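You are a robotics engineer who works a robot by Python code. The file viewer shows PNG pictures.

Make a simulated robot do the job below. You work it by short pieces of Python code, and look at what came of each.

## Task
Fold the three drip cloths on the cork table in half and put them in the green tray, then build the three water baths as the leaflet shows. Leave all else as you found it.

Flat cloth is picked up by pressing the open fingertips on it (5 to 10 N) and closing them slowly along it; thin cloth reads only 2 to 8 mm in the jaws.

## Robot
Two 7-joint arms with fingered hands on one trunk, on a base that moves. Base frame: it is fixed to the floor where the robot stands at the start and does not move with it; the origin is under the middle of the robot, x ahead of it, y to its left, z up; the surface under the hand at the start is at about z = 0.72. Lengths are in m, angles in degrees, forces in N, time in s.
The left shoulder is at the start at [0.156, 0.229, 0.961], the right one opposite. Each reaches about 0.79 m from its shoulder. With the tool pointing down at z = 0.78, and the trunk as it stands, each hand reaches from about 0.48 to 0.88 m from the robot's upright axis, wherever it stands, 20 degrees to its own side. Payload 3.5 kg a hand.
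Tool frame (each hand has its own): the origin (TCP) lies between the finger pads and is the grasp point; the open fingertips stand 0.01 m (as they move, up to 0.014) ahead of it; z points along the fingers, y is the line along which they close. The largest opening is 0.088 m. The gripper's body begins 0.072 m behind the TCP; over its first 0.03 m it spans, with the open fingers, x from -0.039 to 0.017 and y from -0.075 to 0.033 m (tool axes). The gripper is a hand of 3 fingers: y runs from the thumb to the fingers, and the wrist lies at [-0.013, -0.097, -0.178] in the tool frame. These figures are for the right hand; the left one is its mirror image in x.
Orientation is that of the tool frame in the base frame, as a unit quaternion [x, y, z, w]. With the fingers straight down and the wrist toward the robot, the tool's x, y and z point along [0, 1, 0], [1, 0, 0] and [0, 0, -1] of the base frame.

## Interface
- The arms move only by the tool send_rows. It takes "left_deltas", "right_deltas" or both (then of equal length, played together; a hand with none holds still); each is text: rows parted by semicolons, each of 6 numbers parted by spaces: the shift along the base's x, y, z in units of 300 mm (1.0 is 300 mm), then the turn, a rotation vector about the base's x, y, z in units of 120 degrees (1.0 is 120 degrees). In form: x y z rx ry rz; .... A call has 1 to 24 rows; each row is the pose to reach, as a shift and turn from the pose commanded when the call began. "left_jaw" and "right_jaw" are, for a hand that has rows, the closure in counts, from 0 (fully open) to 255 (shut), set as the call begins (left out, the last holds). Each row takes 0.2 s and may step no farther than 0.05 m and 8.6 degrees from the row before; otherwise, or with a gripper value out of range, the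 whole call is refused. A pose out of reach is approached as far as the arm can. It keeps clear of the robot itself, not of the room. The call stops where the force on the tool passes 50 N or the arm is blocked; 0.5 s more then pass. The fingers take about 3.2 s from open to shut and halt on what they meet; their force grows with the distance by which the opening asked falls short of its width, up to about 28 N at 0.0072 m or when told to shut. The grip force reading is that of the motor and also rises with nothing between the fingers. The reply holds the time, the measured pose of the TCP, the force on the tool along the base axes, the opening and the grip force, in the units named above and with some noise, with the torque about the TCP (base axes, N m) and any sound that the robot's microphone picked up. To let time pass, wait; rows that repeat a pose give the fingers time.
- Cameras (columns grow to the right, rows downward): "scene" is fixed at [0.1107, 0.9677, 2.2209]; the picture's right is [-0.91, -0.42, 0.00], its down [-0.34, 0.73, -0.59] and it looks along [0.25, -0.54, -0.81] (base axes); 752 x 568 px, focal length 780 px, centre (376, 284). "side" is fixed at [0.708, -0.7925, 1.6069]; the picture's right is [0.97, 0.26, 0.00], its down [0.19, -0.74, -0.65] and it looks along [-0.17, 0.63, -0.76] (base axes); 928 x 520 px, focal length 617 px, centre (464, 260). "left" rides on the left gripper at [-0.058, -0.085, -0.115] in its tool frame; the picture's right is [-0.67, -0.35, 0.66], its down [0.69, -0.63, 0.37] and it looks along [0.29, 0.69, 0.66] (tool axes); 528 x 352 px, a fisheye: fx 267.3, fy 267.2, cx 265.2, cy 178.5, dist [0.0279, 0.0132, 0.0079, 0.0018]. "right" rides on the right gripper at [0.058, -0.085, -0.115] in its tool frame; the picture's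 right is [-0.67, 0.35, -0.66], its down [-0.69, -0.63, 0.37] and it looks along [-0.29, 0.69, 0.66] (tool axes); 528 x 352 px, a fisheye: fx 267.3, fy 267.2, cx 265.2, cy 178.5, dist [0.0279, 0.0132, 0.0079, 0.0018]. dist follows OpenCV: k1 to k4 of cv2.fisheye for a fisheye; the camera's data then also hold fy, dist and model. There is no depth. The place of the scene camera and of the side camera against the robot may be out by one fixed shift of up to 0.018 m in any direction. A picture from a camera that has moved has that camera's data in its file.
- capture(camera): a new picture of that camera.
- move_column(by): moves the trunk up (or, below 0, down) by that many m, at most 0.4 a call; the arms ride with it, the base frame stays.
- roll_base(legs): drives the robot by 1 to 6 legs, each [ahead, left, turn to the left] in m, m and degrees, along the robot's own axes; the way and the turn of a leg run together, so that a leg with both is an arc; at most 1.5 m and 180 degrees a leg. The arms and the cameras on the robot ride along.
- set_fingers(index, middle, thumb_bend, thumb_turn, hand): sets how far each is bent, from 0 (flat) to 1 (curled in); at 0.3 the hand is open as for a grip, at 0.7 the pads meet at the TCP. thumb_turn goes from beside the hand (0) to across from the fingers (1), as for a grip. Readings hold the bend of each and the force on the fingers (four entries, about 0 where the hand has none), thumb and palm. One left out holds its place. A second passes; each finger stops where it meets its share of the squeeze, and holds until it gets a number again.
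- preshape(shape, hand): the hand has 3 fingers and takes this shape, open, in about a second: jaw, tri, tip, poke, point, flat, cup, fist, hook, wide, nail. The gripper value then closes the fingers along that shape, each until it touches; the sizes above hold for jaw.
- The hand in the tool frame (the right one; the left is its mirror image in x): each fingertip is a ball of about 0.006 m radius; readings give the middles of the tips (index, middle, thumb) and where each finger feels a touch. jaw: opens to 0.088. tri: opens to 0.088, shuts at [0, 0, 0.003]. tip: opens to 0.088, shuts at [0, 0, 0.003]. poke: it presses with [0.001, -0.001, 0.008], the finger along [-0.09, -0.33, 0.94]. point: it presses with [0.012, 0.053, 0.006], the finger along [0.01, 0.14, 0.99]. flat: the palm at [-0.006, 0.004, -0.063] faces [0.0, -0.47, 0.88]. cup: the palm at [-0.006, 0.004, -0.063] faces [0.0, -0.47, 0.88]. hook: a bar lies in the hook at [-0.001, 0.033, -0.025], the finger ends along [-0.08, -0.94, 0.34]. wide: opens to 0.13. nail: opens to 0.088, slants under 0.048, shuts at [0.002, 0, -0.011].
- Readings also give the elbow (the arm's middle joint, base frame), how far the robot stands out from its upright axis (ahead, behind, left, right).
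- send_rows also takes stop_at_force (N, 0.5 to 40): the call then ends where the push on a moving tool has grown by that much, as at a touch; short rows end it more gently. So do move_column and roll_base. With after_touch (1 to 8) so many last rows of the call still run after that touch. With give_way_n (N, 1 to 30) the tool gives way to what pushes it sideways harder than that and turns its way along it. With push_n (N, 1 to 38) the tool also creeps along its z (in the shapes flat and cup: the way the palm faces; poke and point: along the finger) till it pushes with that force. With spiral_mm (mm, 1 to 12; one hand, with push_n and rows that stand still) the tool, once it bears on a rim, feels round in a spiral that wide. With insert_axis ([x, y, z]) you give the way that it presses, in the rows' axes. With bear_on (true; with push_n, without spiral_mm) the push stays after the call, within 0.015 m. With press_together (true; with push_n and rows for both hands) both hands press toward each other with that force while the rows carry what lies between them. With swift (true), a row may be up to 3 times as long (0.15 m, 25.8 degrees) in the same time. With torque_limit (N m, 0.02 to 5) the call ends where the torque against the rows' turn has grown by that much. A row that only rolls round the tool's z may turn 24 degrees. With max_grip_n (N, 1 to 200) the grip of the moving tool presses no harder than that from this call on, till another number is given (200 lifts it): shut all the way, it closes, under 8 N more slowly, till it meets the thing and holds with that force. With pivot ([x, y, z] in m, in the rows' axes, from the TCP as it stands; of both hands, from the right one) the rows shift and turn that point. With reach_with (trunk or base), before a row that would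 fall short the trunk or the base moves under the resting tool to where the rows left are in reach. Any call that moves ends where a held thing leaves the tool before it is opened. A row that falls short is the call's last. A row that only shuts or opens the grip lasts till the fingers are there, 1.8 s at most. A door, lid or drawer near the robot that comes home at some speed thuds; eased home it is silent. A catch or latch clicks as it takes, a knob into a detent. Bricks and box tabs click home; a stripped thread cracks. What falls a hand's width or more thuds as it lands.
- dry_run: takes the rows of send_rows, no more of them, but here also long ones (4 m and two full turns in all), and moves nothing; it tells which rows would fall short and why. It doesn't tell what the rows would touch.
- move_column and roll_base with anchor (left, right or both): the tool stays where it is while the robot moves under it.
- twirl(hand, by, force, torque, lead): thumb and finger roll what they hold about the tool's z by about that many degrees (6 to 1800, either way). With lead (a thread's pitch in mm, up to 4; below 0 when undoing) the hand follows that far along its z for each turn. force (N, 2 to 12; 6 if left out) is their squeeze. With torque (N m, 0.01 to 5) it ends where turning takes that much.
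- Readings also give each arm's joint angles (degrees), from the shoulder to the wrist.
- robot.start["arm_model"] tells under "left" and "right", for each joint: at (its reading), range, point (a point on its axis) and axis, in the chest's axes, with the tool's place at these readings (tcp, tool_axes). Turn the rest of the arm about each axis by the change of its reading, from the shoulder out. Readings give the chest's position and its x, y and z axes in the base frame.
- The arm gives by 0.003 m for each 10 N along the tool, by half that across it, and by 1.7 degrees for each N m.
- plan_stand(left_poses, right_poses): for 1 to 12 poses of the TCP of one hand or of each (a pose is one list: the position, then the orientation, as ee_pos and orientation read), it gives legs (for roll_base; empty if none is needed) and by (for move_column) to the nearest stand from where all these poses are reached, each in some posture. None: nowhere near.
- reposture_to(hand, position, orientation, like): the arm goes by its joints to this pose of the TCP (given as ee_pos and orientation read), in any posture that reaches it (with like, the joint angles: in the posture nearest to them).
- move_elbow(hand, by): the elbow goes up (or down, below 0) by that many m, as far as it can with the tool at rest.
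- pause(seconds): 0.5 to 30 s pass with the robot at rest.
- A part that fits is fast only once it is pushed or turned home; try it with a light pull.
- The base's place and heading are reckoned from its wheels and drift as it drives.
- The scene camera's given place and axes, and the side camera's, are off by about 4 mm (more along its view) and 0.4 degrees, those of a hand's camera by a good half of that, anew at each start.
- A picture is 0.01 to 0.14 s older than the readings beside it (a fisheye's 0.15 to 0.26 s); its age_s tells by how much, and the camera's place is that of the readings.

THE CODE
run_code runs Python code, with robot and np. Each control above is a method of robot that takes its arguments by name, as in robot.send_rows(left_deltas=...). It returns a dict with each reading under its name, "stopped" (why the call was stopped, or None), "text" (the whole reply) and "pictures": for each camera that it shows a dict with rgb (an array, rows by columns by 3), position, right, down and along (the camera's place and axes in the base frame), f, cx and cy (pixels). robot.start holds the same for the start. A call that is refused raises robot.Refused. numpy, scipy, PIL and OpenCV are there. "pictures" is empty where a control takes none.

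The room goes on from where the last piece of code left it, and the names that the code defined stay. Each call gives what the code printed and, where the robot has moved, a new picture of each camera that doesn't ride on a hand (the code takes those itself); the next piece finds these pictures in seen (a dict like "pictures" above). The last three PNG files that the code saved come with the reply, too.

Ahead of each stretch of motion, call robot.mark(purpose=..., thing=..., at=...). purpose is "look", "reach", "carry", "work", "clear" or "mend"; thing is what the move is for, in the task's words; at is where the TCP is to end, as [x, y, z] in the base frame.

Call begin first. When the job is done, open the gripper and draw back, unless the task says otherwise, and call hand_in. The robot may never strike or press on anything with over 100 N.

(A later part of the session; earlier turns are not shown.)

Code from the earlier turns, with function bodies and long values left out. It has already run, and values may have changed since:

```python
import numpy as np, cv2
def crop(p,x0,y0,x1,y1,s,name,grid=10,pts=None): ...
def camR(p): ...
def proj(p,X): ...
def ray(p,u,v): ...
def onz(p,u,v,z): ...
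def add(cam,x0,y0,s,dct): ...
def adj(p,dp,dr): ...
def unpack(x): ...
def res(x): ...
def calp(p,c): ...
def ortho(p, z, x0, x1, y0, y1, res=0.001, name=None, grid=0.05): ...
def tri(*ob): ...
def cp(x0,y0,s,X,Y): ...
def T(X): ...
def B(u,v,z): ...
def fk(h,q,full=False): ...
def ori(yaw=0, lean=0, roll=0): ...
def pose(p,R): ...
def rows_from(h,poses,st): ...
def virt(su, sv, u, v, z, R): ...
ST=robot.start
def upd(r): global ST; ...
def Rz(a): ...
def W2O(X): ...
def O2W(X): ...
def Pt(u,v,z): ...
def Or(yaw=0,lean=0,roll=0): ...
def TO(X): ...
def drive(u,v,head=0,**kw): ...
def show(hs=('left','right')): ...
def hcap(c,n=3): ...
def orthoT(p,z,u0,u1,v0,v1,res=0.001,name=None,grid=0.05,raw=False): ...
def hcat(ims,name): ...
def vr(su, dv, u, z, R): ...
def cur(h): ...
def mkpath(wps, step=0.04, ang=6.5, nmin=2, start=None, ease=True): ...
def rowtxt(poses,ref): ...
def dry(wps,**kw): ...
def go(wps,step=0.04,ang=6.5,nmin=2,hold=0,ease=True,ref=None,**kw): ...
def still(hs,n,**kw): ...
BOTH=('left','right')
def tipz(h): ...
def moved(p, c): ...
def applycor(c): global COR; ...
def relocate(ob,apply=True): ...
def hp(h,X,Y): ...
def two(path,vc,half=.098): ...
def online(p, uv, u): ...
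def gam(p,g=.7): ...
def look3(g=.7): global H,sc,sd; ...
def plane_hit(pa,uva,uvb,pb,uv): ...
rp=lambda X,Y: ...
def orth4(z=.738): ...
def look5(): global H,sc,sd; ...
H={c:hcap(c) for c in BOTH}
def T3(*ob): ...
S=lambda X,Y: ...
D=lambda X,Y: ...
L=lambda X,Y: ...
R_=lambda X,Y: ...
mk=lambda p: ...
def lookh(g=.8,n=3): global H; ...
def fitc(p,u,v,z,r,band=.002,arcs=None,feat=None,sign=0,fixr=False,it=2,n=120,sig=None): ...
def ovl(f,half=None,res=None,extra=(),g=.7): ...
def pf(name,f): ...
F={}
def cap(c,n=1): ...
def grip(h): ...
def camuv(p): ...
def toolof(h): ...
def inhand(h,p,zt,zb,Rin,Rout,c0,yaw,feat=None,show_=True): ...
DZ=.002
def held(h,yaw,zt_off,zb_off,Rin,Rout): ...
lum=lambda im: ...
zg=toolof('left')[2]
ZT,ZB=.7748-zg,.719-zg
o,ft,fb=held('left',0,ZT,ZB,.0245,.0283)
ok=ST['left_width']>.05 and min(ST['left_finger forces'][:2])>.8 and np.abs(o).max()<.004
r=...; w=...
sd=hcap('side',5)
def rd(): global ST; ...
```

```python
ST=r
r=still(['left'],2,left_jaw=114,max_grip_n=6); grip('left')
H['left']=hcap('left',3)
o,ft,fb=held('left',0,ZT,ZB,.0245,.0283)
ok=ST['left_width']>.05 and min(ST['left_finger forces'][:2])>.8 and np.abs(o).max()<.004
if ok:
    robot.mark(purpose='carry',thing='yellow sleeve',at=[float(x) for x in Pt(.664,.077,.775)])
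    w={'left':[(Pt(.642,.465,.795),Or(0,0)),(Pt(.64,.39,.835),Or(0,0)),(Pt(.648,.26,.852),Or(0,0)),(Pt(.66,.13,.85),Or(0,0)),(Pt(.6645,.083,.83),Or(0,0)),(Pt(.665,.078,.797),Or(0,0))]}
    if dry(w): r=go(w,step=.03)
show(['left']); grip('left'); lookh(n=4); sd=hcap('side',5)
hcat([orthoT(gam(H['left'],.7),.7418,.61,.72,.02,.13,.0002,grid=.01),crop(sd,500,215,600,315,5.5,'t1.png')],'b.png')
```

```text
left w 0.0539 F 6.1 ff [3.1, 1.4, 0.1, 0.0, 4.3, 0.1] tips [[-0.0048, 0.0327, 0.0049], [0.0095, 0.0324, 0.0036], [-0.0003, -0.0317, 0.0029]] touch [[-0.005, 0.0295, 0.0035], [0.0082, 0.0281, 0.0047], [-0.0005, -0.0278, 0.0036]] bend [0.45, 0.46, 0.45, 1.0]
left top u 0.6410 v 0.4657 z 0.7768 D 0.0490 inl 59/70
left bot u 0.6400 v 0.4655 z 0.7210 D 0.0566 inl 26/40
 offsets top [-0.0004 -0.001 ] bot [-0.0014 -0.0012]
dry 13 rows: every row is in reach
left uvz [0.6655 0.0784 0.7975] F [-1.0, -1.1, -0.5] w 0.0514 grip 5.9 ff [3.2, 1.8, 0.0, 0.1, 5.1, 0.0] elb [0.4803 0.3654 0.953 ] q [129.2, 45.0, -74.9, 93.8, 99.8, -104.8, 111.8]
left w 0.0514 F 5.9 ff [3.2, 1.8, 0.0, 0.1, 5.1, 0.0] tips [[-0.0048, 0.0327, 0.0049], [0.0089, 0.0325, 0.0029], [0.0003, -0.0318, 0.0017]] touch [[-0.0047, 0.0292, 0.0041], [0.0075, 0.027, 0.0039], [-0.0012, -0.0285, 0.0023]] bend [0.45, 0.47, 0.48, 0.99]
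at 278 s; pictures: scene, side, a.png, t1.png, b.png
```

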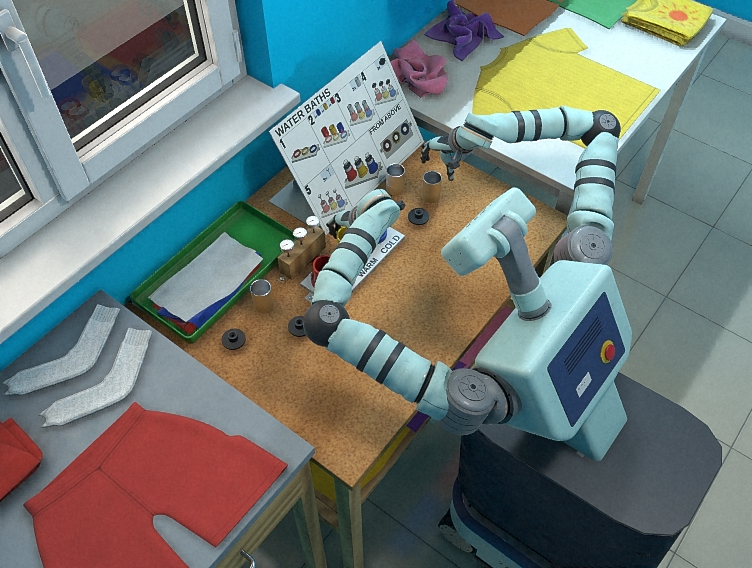

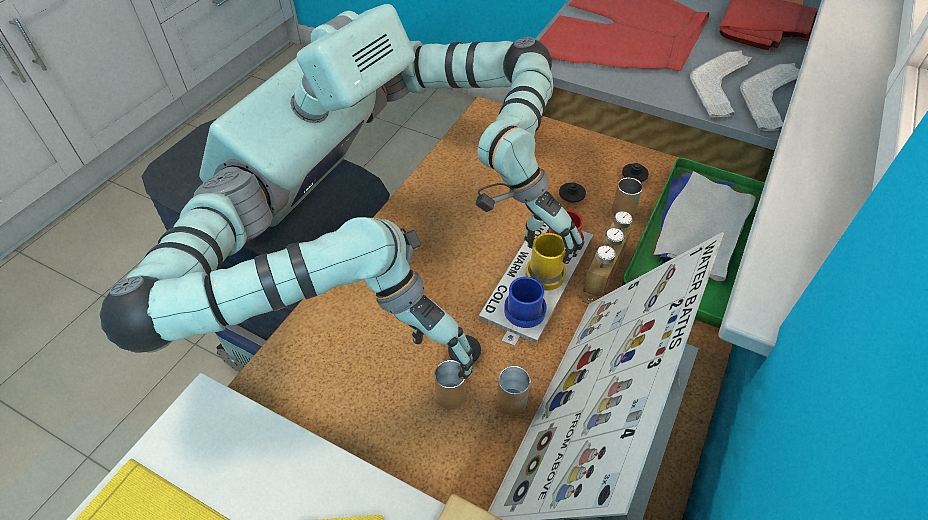

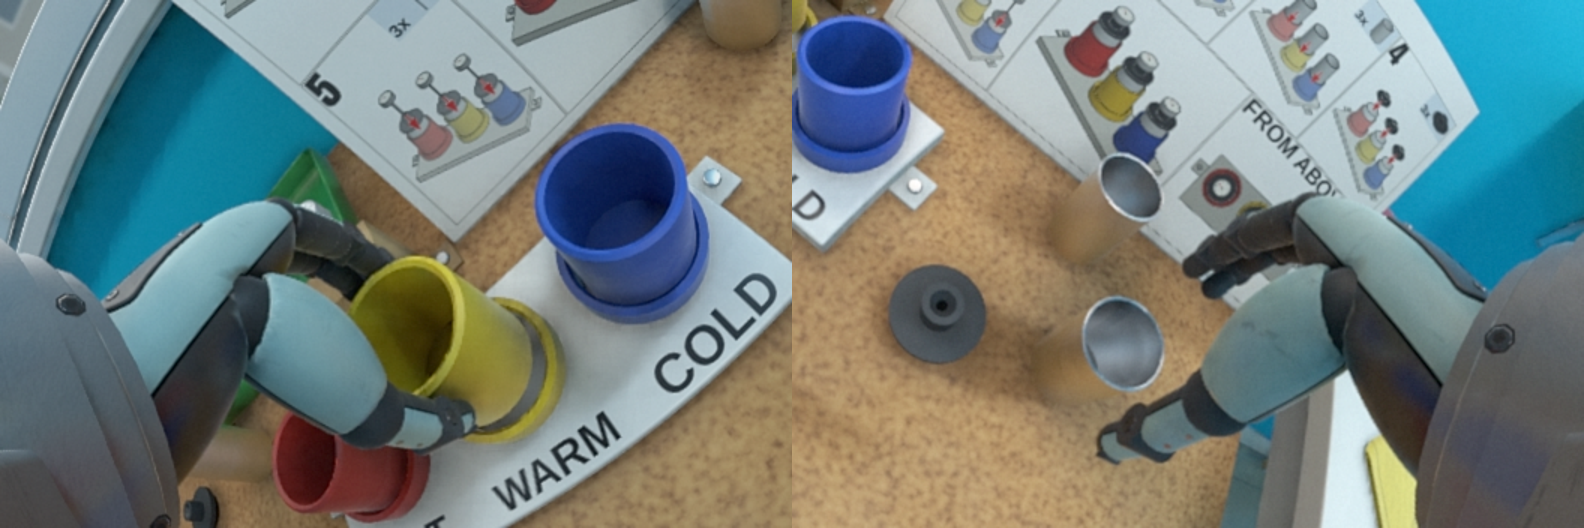

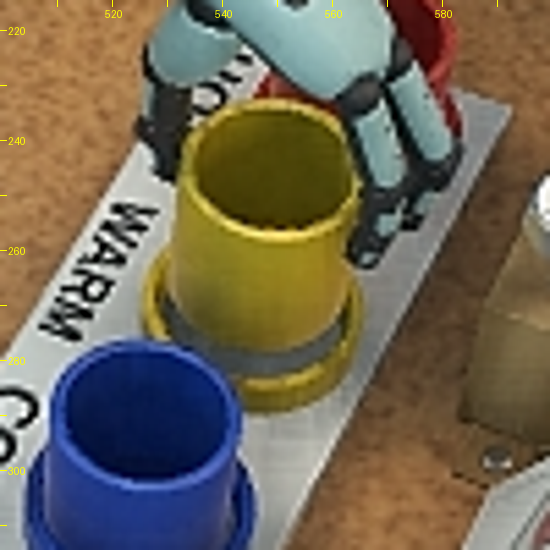

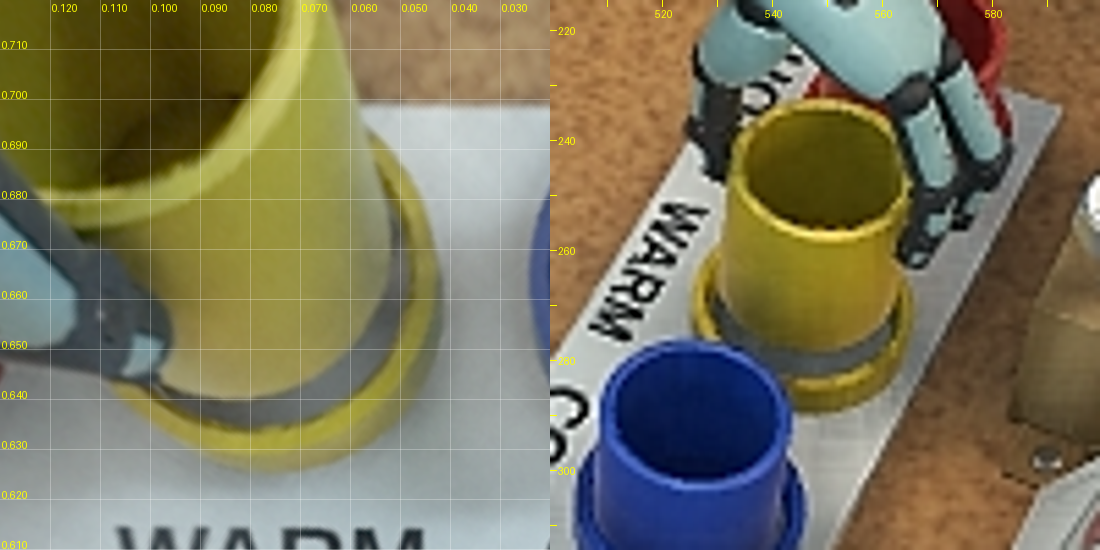

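```python
HBe=dict(H)
o,ft,fb=held('left',0,ZT,ZB,.0245,.0283)
a=fitc(H['left'],.664,.077,.7418,.0304,band=.0015,it=3,arcs=[(160,280)],fixr=True,n=180); pf('ry',a)
t=toolof('left'); s1=fitc(sd,.664,.077,t[2]+ZT,.0247,band=.003,it=3); pf('top side',s1)
e1=np.array([fb['u']-a['u'],fb['v']-a['v']]); e2=np.array([s1['u']-.6633,s1['v']-.0772]); print(e1,e2)
e=(e1+e2)/2
if np.abs(e).max()<.003 and np.abs(e1-e2).max()<.004:
    c=t[:2]-e
    r=go({'left':[(Pt(*c,.79),Or(0,0)),(Pt(*c,.7725),Or(0,0))]},step=.005,stop_at_force=5)
show(['left']); grip('left'); lookh(n=3); sd=hcap('side',4); crop(sd,480,190,620,345,5,'c.png')
```

```text
left top u 0.6651 v 0.0764 z 0.8113 D 0.0490 inl 61/70
left bot u 0.6641 v 0.0775 z 0.7555 D 0.0566 inl 38/40
 offsets top [-0.0004 -0.002 ] bot [-0.0014 -0.0009]
ry u 0.6637 v 0.0784 z 0.7418 D 0.0608 inl 39/61
top side u 0.6648 v 0.0763 z 0.8093 D 0.0512 inl 72/120
[ 0.00040126 -0.00081917] [ 0.0014906  -0.00093715]
left uvz [0.6646 0.0797 0.7742] F [0.8, -0.2, 2.5] w 0.0514 grip 5.8 ff [3.6, 1.8, 0.0, 0.0, 5.3, 0.0] elb [0.4827 0.3689 0.94  ] q [126.7, 45.0, -75.7, 95.5, 96.6, -103.1, 112.8]
left w 0.0514 F 5.8 ff [3.6, 1.8, 0.0, 0.0, 5.3, 0.0] tips [[-0.0048, 0.0327, 0.0049], [0.0089, 0.0325, 0.0029], [0.0003, -0.0318, 0.0017]] touch [[-0.0056, 0.0286, 0.004], [0.0083, 0.0268, 0.0024], [-0.001, -0.0284, 0.0023]] bend [0.45, 0.47, 0.48, 0.99]
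at 280 s; pictures: scene, side, a.png, c.png
```

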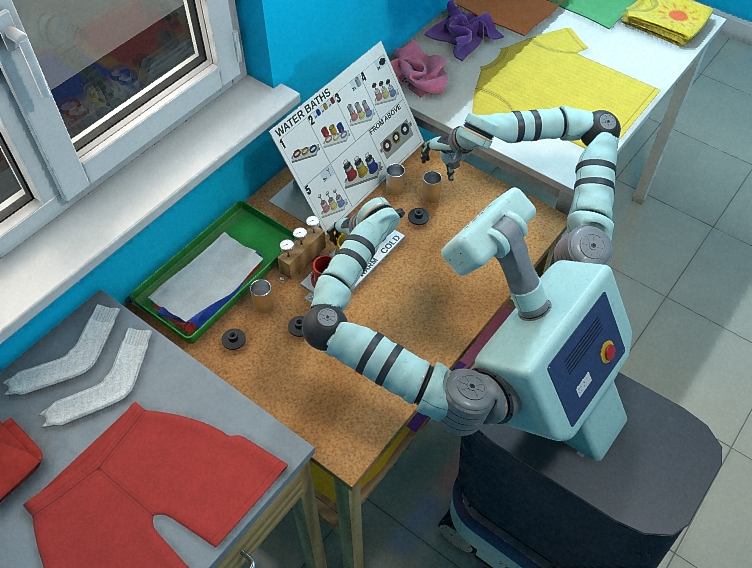

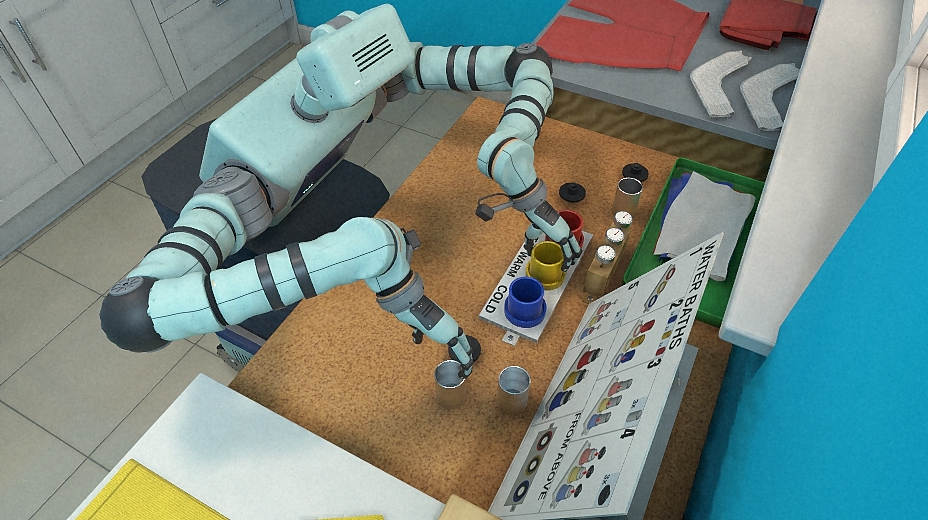

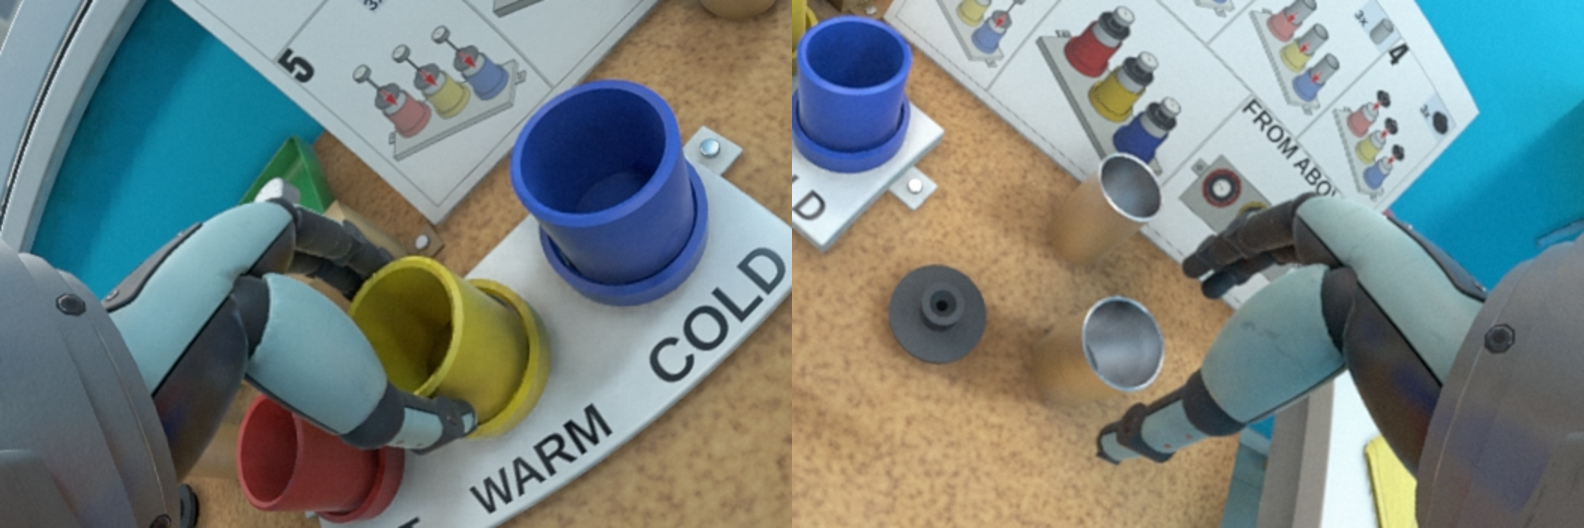

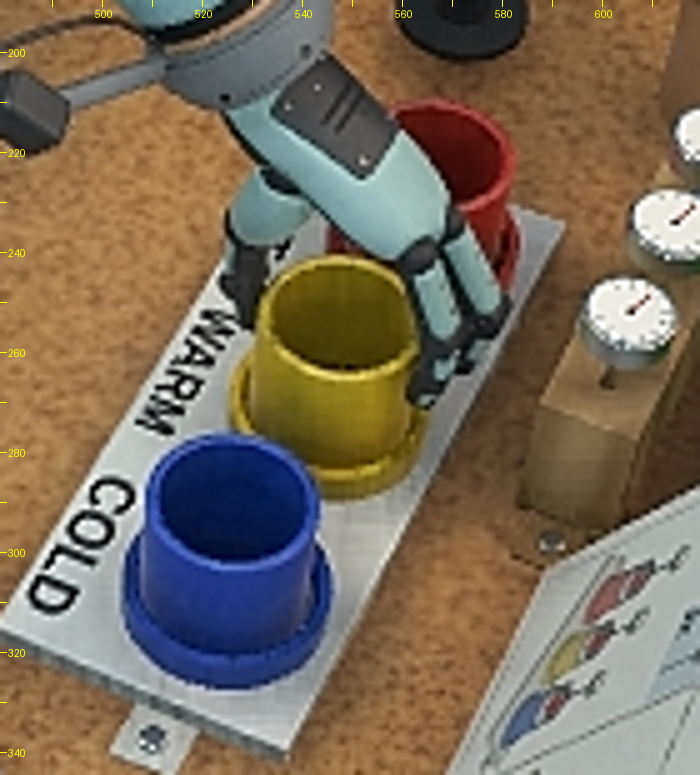

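```python
robot.mark(purpose='clear',thing='yellow sleeve',at=[float(x) for x in Pt(.664,.08,.82)])
r=still(['left'],2,left_jaw=45)
robot.mark(purpose='reach',thing='steel cans',at=[float(x) for x in Pt(.738,.307,.785)])
w={'left':[(Pt(.6645,.08,.805),Or(0,0)),(Pt(.665,.115,.838),Or(0,0)),(Pt(.69,.23,.845),Or(0,0)),(Pt(.724,.307,.835),Or(0,0))]}
if dry(w): r=go(w)
show(BOTH); lookh(n=4); sd=hcap('side',4)
F['cL']=fitc(H['left'],.738,.307,.7885+DZ,.0228,band=.002,it=3,feat=lum,sign=2); pf('cL',F['cL'])
F['c1']=fitc(H['right'],.6265,-.212,.7885+DZ,.0228,band=.002,it=3,feat=lum,sign=2); pf('c1',F['c1'])
for k,(u,v,z,r_) in dict(yel=(.664,.077,.786,.025),red=(.664,.167,.786,.025),blu=(.664,-.014,.786,.025)).items():
    F[k+'S']=fitc(sd,u,v,z,r_,band=.003,it=3); pf(k+' side',F[k+'S'])
F['redL']=fitc(H['left'],.664,.167,.786+DZ,.0247,band=.003,it=3); pf('red L',F['redL'])
F['c2S']=fitc(sd,.715,-.177,.7885,.0228,band=.002,it=3,feat=lum,sign=2); pf('c2 side',F['c2S'])
hcat([ovl(F[k]) for k in ('cL','c1','redL','c2S')],'b.png')
```

```text
dry 9 rows: every row is in reach
left uvz [0.7239 0.3085 0.8352] F [-0.5, -0.7, 1.2] w 0.0721 grip 0.0 ff [0.1, 0.0, 0.0, 0.0, 0.0, 0.0] elb [0.4158 0.5079 0.939 ] q [118.2, 73.7, -63.3, 91.7, 101.6, -94.5, 75.7]
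right uvz [ 0.6122 -0.2101  0.8356] F [-0.2, 1.8, 0.9] w 0.0749 grip 0.0 ff [0.0, 0.0, 0.1, 0.0, 0.1, 0.0] elb [ 0.3022 -0.4069  0.987 ] q [141.6, 96.4, -92.0, 117.3, -125.6, 88.4, -144.9]
cL u 0.7380 v 0.3076 z 0.7905 D 0.0459 inl 114/120
c1 u 0.6263 v -0.2130 z 0.7905 D 0.0462 inl 94/120
yel side u 0.6636 v 0.0789 z 0.7860 D 0.0504 inl 99/120
red side u 0.6637 v 0.1670 z 0.7860 D 0.0500 inl 99/120
blu side u 0.6628 v -0.0136 z 0.7860 D 0.0503 inl 97/120
red L u 0.6637 v 0.1667 z 0.7880 D 0.0497 inl 45/120
c2 side u 0.7156 v -0.1769 z 0.7885 D 0.0456 inl 101/120
at 284 s; pictures: scene, side, a.png, b.png
```

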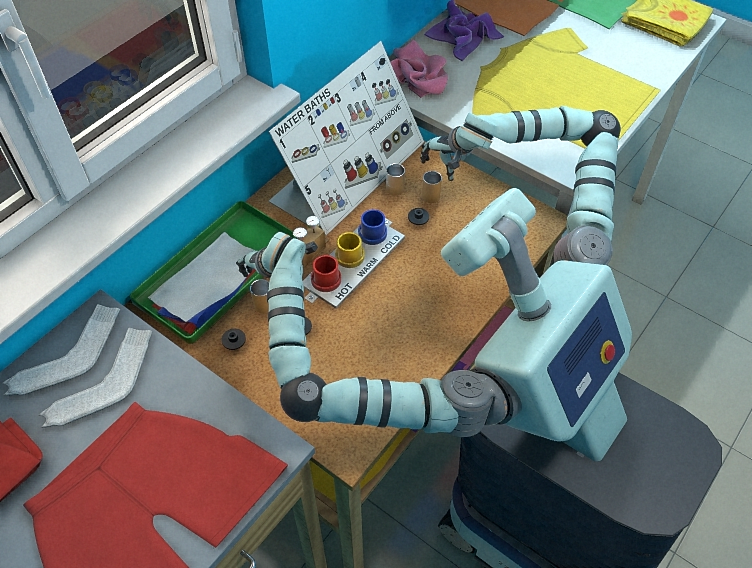

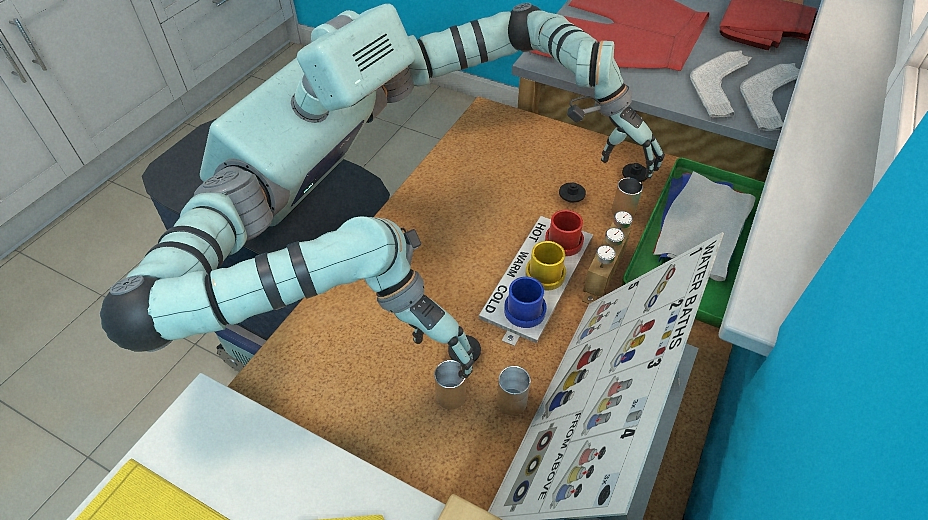

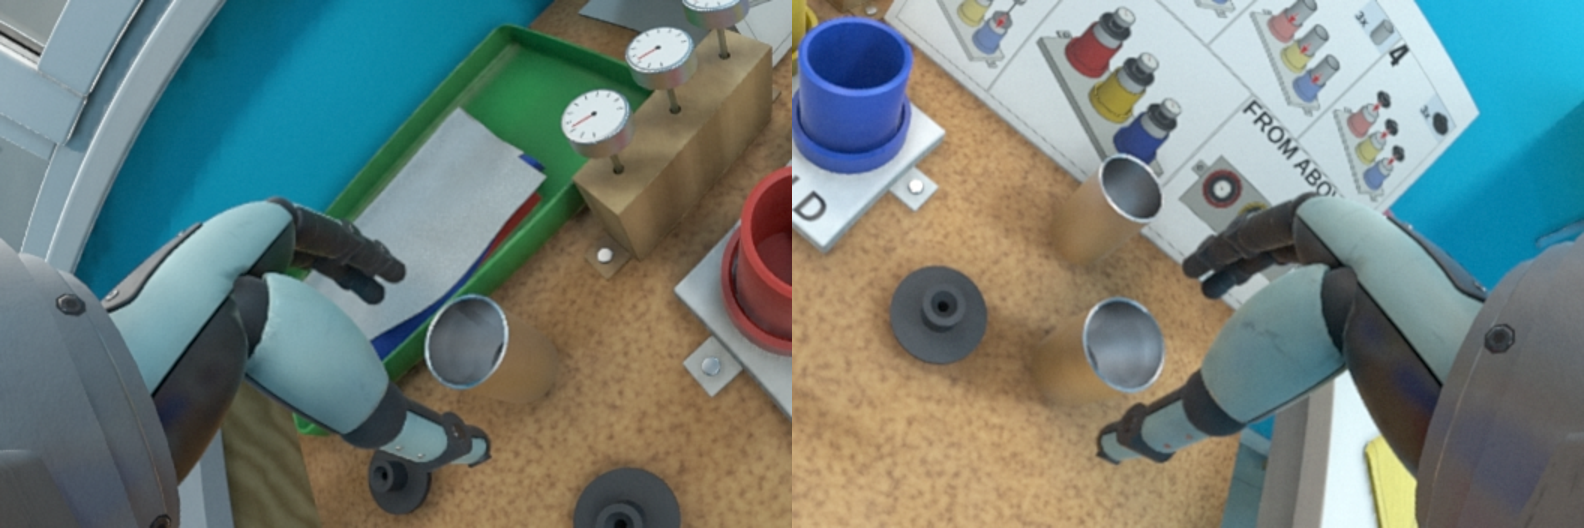

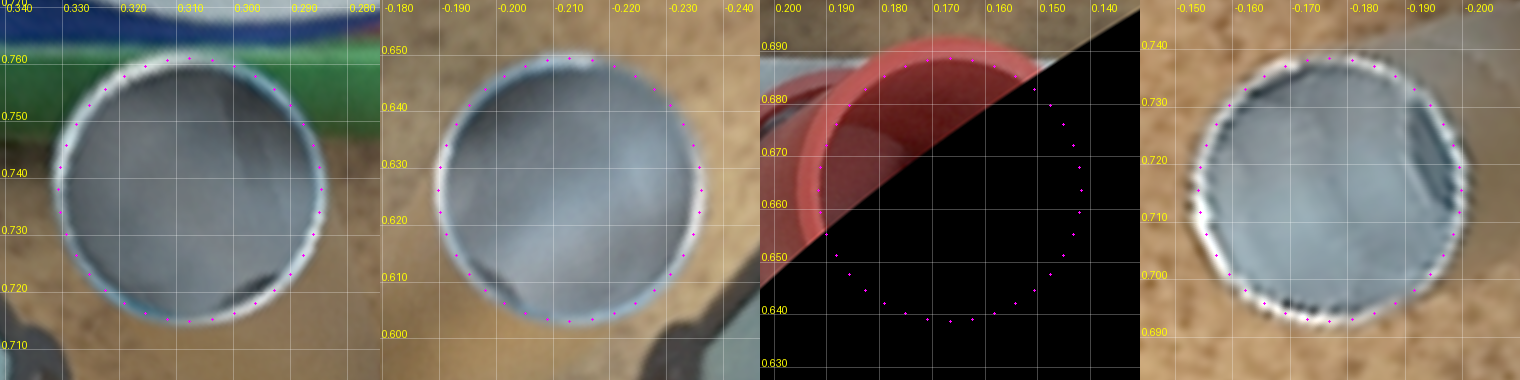

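```python
HBf=dict(H)
w={'left':[(Pt(.736,.3076,.815),Or(0,0)),(Pt(.7378,.3076,.802),Or(0,0)),(Pt(.7378,.3076,.7853),Or(0,0))],
   'right':[(Pt(.624,-.212,.815),Or(-8,0)),(Pt(.626,-.212,.802),Or(-8,0)),(Pt(.626,-.212,.7853),Or(-8,0))]}
if dry(w):
    r=go(w,step=.02,left_jaw=60,right_jaw=60); P0={h:hcap(h,2) for h in BOTH}
    r=still(BOTH,5,left_jaw=140,right_jaw=140,max_grip_n=6)
show(BOTH); grip('left'); grip('right'); lookh(n=4)
def canfit(h,p,yaw,zt,zb,c0):
    s=1 if h=='left' else -1
    a=np.degrees(np.arctan2(-s*.058,-.085))+yaw
    at=(a+s*10,a+s*170) if s>0 else (a+s*170,a+s*10)
    ft=fitc(p,c0[0],c0[1],zt,.023,band=.002,it=3,arcs=[at],fixr=True,n=180,feat=lum,sign=2)
    ab=(a+s*0,a+s*80) if s>0 else (a+s*80,a+s*0)
    fb=fitc(p,ft['u'],ft['v'],zb,.0235,band=.002,it=3,arcs=[ab],fixr=True,n=180)
    pf(h+' top',ft); pf(h+' bot',fb); return ft,fb
fs=[]
for h,yaw in (('left',0),('right',-8)):
    canfit(h,P0[h],yaw,.7905,.721,toolof(h)); fs+=canfit(h,H[h],yaw,.7905,.721,toolof(h))
hcat([ovl(f) for f in fs],'b.png')
```

```text
dry 3 rows: every row is in reach
left uvz [0.7381 0.3066 0.7847] F [-0.4, 0.2, 0.0] w 0.0409 grip 5.2 ff [3.5, 1.5, 0.1, 0.1, 4.9, 0.1] elb [0.4212 0.5059 0.92  ] q [113.8, 72.1, -65.9, 91.1, 95.2, -87.1, 74.5]
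right uvz [ 0.6258 -0.2121  0.7857] F [1.1, -0.7, 2.4] w 0.0413 grip 6.6 ff [3.1, 2.5, 0.0, 0.0, 5.5, 0.0] elb [ 0.3124 -0.407   0.975 ] q [134.5, 95.1, -93.6, 117.5, -128.3, 80.3, -139.0]
left w 0.0409 F 5.2 ff [3.5, 1.5, 0.1, 0.1, 4.9, 0.1] tips [[-0.0051, 0.0265, 0.0032], [0.0098, 0.0253, 0.0029], [0.0004, -0.0274, 0.002]] touch [[-0.0054, 0.0215, 0.003], [0.0082, 0.021, 0.0027], [-0.0014, -0.0244, 0.0022]] bend [0.52, 0.52, 0.52, 1.0]
right w 0.0413 F 6.6 ff [3.1, 2.5, 0.0, 0.0, 5.5, 0.0] tips [[0.0047, 0.0268, 0.0029], [-0.0091, 0.0265, 0.0031], [-0.0001, -0.0273, 0.0023]] touch [[0.0043, 0.0233, 0.0026], [-0.0075, 0.0222, 0.0029], [-0.0005, -0.0227, 0.0019]] bend [0.51, 0.52, 0.51, 1.0]
left top u 0.7365 v 0.3052 z 0.7905 D 0.0460 inl 76/80
left bot u 0.7368 v 0.3059 z 0.7210 D 0.0470 inl 20/40
left top u 0.7368 v 0.3070 z 0.7905 D 0.0460 inl 74/80
left bot u 0.7375 v 0.3062 z 0.7210 D 0.0470 inl 24/40
right top u 0.6264 v -0.2131 z 0.7905 D 0.0460 inl 74/80
right bot u 0.6266 v -0.2129 z 0.7210 D 0.0470 inl 22/40
right top u 0.6263 v -0.2134 z 0.7905 D 0.0460 inl 78/80
right bot u 0.6263 v -0.2123 z 0.7210 D 0.0470 inl 26/40
at 288 s; pictures: scene, side, a.png, b.png
```

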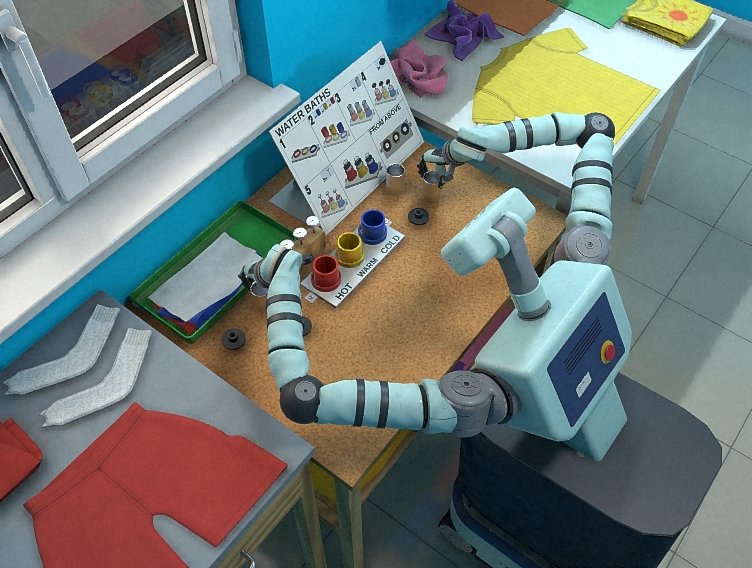

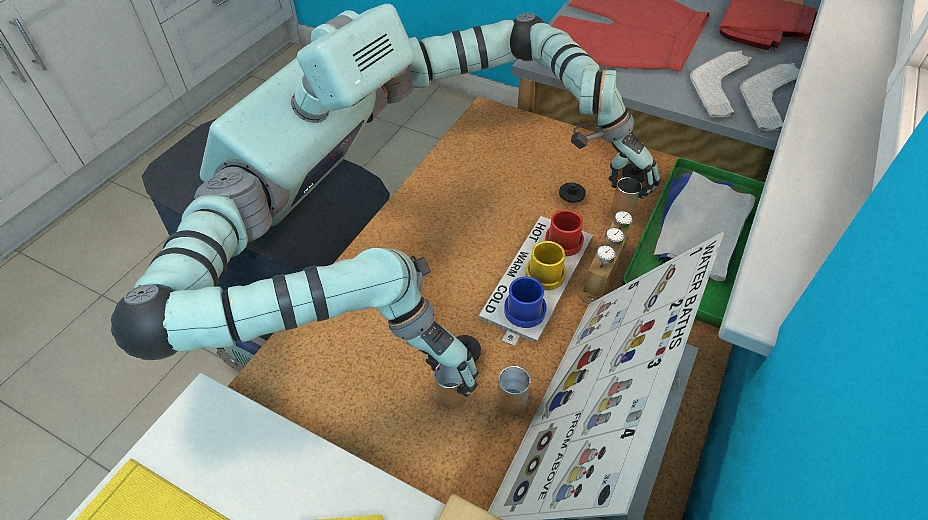

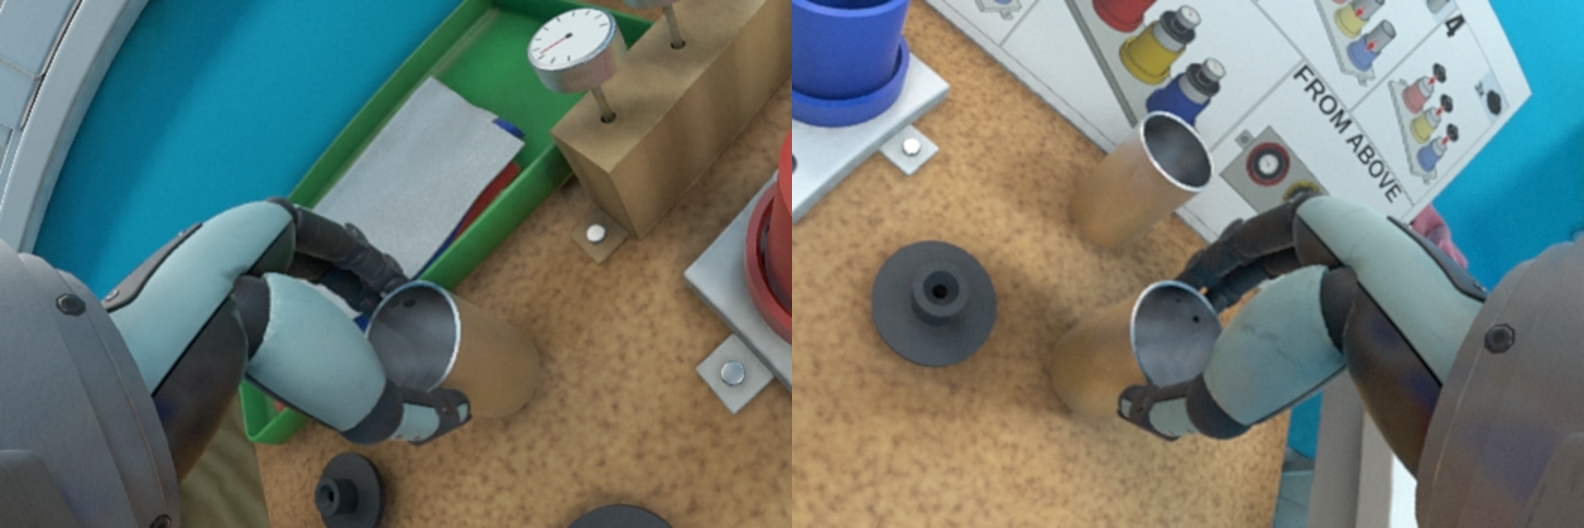

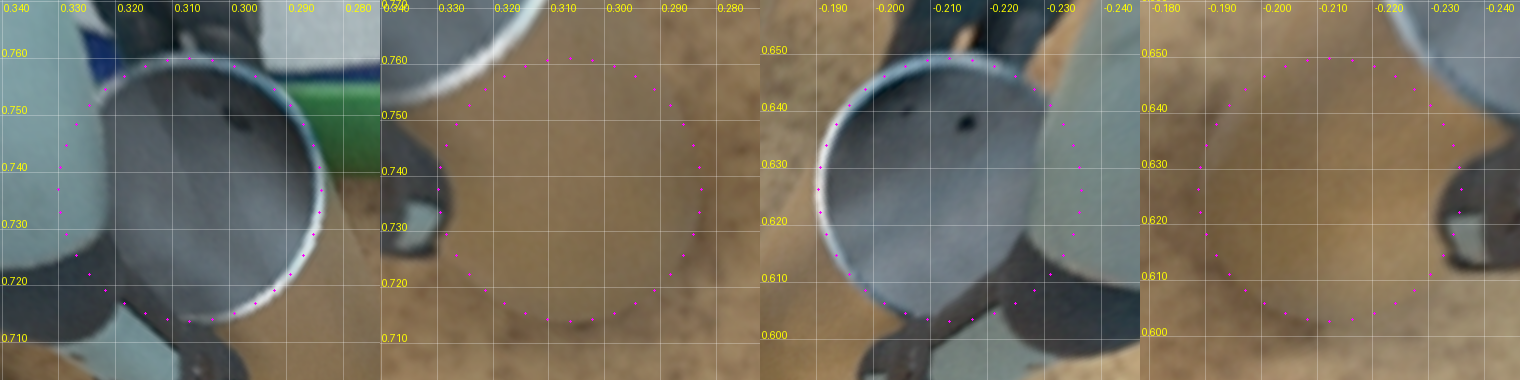

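```python
ZC={h:toolof(h)[2] for h in BOTH}
robot.mark(purpose='carry',thing='steel cans',at=[float(x) for x in Pt(.6645,.1675,.80)])
w={'left':[(Pt(.736,.306,.815),Or(0,0)),(Pt(.71,.27,.858),Or(0,0)),(Pt(.673,.195,.868),Or(0,0)),(Pt(.6645,.168,.859),Or(0,0))],
   'right':[(Pt(.626,-.211,.815),Or(-8,0)),(Pt(.635,-.16,.858),Or(-5,0)),(Pt(.657,-.05,.869),Or(0,0)),(Pt(.6628,-.0135,.86),Or(0,0))]}
if dry(w): r=go(w,step=.03)
show(BOTH); grip('left'); grip('right'); lookh(n=4); sd=hcap('side',6)
hcat([orthoT(gam(H['left'],.7),.788,.62,.71,.12,.21,.00015,grid=.01),orthoT(gam(H['right'],.7),.788,.62,.71,-.06,.03,.00015,grid=.01)],'b.png')
crop(sd,480,170,620,330,6,'c.png')
```

```text
dry 8 rows: every row is in reach
left uvz [0.6646 0.1678 0.8598] F [-0.8, 0.6, -1.2] w 0.0406 grip 5.3 ff [3.1, 1.5, 0.0, 0.1, 4.7, 0.0] elb [0.4493 0.4379 0.979 ] q [131.7, 60.2, -70.9, 99.1, 108.5, -106.9, 103.2]
right uvz [ 0.6629 -0.0126  0.8597] F [-0.8, -2.2, 0.8] w 0.0413 grip 5.1 ff [3.0, 2.4, 0.1, 0.0, 5.5, 0.0] elb [ 0.42   -0.2758  1.025 ] q [144.8, 61.8, -89.5, 99.2, -125.1, 91.6, -137.0]
left w 0.0406 F 5.3 ff [3.1, 1.5, 0.0, 0.1, 4.7, 0.0] tips [[-0.0046, 0.026, 0.0045], [0.0095, 0.025, 0.0032], [0.0001, -0.0276, 0.0036]] touch [[-0.0058, 0.0223, 0.004], [0.0072, 0.0203, 0.0029], [-0.0009, -0.0235, 0.003]] bend [0.51, 0.53, 0.51, 1.0]
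right w 0.0413 F 5.1 ff [3.0, 2.4, 0.1, 0.0, 5.5, 0.0] tips [[0.0047, 0.0268, 0.0029], [-0.0097, 0.0267, 0.0034], [-0.0001, -0.0273, 0.0023]] touch [[0.0039, 0.0234, 0.0029], [-0.0081, 0.0221, 0.0036], [-0.0003, -0.023, 0.0016]] bend [0.51, 0.52, 0.51, 1.0]
at 290 s; pictures: scene, side, a.png, b.png, c.png
```

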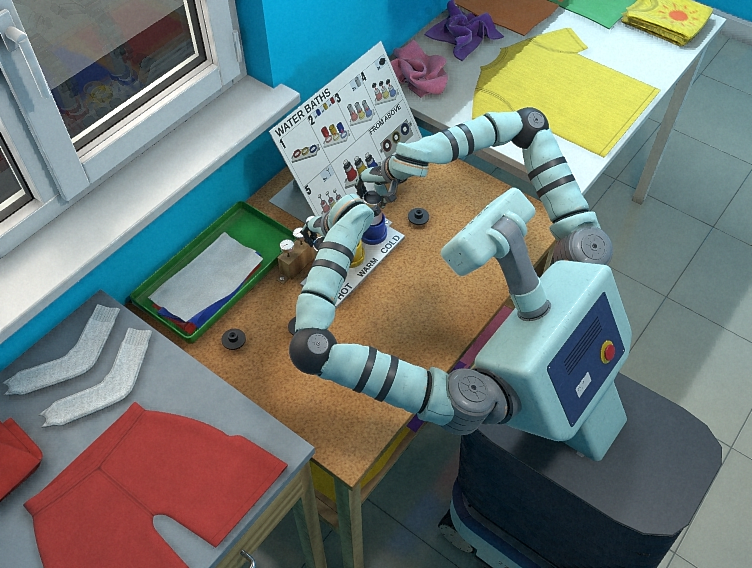

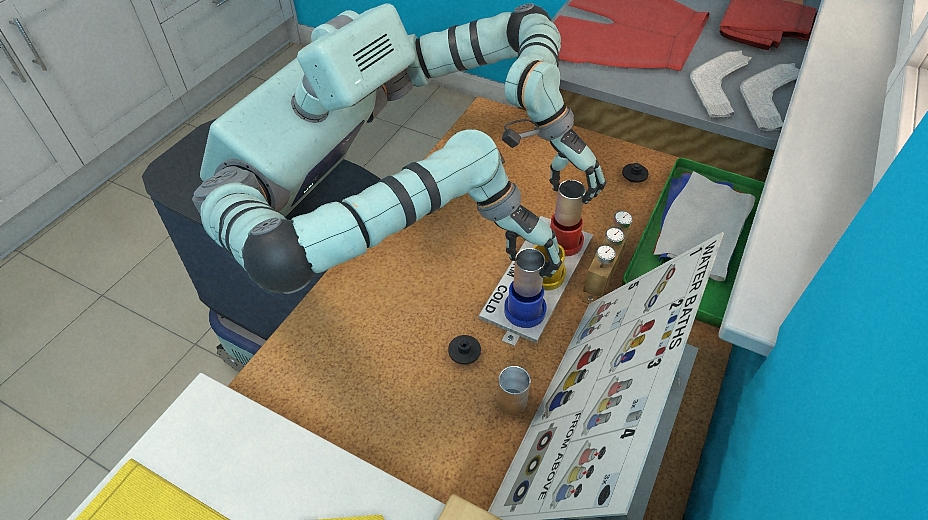

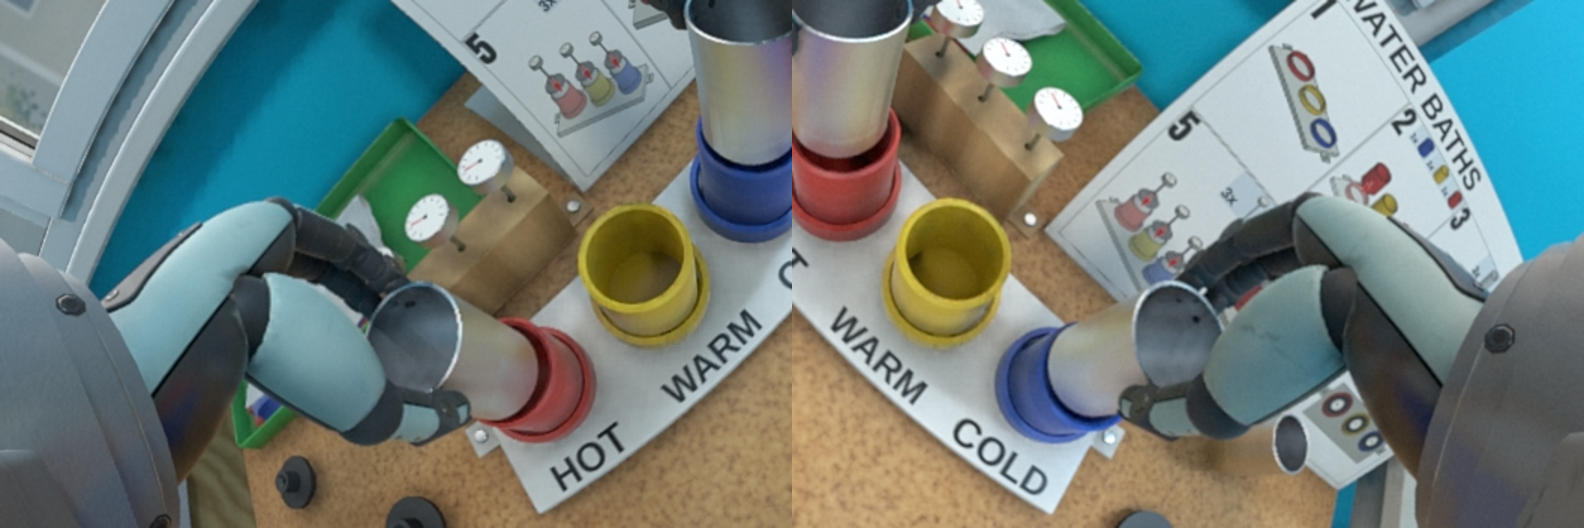

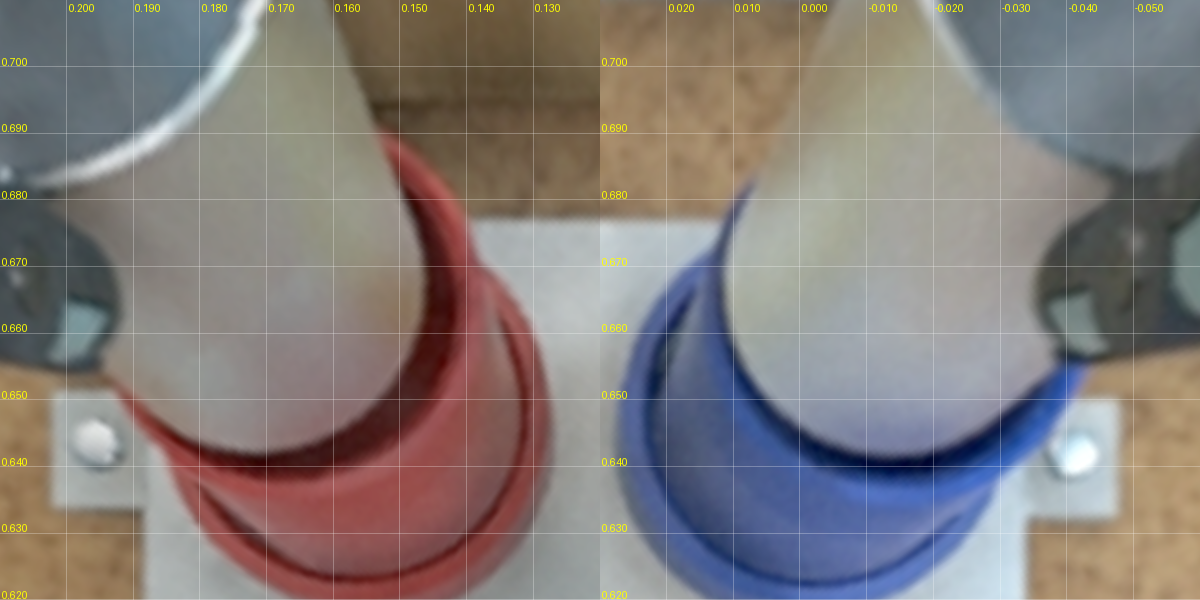

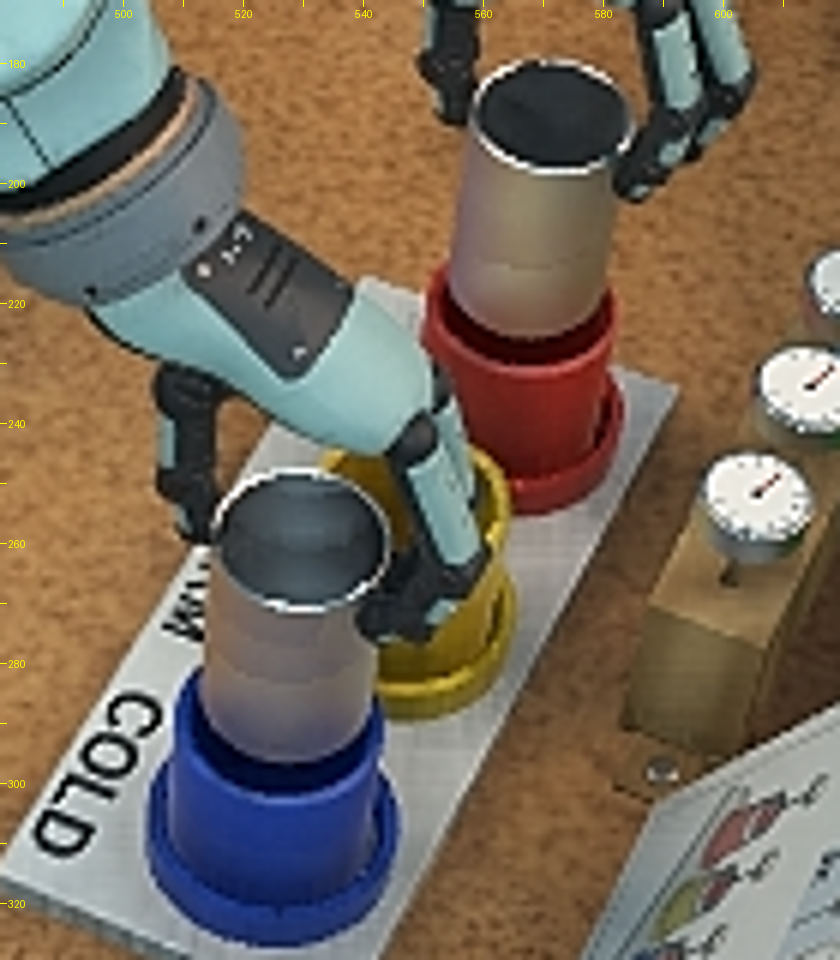

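```python
def arc_to(p,u,v,half=75):
    c=camuv(p); a=np.degrees(np.arctan2(c[1]-v,c[0]-u)); return [(a-half,a+half)]
def canerr(h,tgt,views):
    t=toolof(h); zb=.719+t[2]-ZC[h]; out=[]
    for nm,p,dz in views:
        ar=arc_to(p,*tgt,70)
        try:
            fb=fitc(p,tgt[0],tgt[1],zb+dz,.0235,band=.003,it=3,arcs=ar,fixr=True,n=180,feat=lambda im: im.min(2),sign=-1)
            fs=fitc(p,tgt[0],tgt[1],.786+dz,.0249,band=.0015,it=3,arcs=ar,fixr=True,n=180,feat=lambda im: im.max(2),sign=1)
            print(h,nm,'bot %.4f %.4f (%d/%d) sleeve %.4f %.4f (%d/%d) err %.4f %.4f'%(fb['u'],fb['v'],fb['inl'],fb['n'],fs['u'],fs['v'],fs['inl'],fs['n'],fb['u']-fs['u'],fb['v']-fs['v']))
            out+=[ovl(fb,res=.00026),ovl(fs,res=.00026)]
        except Exception as e: print(h,nm,e)
    ft=fitc(sd,t[0],t[1],zb+.0698,.023,band=.003,it=3,feat=lum,sign=2); pf(h+' top side',ft)
    return out
hcat(canerr('left',(.6637,.167),[('own',H['left'],DZ),('cross',H['right'],DZ),('side',sd,0)]),'b.png')
hcat(canerr('right',(.6628,-.0137),[('own',H['right'],DZ),('cross',H['left'],DZ),('side',sd,0)]),'c.png')
for h in BOTH:
    t=toolof(h); canfit(h,H[h],0,.7905+t[2]-ZC[h],.721+t[2]-ZC[h],t)
```

```text
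left own bot 0.6630 0.1685 (70/70) sleeve 0.6626 0.1664 (49/70) err 0.0005 0.0021
left cross bot 0.6643 0.1689 (66/70) sleeve 0.6645 0.1664 (41/70) err -0.0002 0.0026
left side bot 0.6621 0.1696 (56/70) sleeve 0.6641 0.1668 (39/70) err -0.0019 0.0028
left top side u 0.6623 v 0.1680 z 0.8639 D 0.0465 inl 61/120
right own bot 0.6628 -0.0113 (62/70) sleeve 0.6627 -0.0133 (46/70) err 0.0001 0.0020
right cross bot 0.6619 -0.0115 (60/70) sleeve 0.6634 -0.0126 (31/70) err -0.0015 0.0011
right side bot 0.6621 -0.0092 (70/70) sleeve 0.6632 -0.0142 (53/70) err -0.0011 0.0050
right top side u 0.6614 v -0.0124 z 0.8628 D 0.0475 inl 77/120
left top u 0.6630 v 0.1679 z 0.8656 D 0.0460 inl 67/80
left bot u 0.6634 v 0.1683 z 0.7961 D 0.0470 inl 40/40
right top u 0.6636 v -0.0140 z 0.8645 D 0.0460 inl 75/80
right bot u 0.6636 v -0.0109 z 0.7950 D 0.0470 inl 40/40
at 290 s; pictures: b.png, c.png
```

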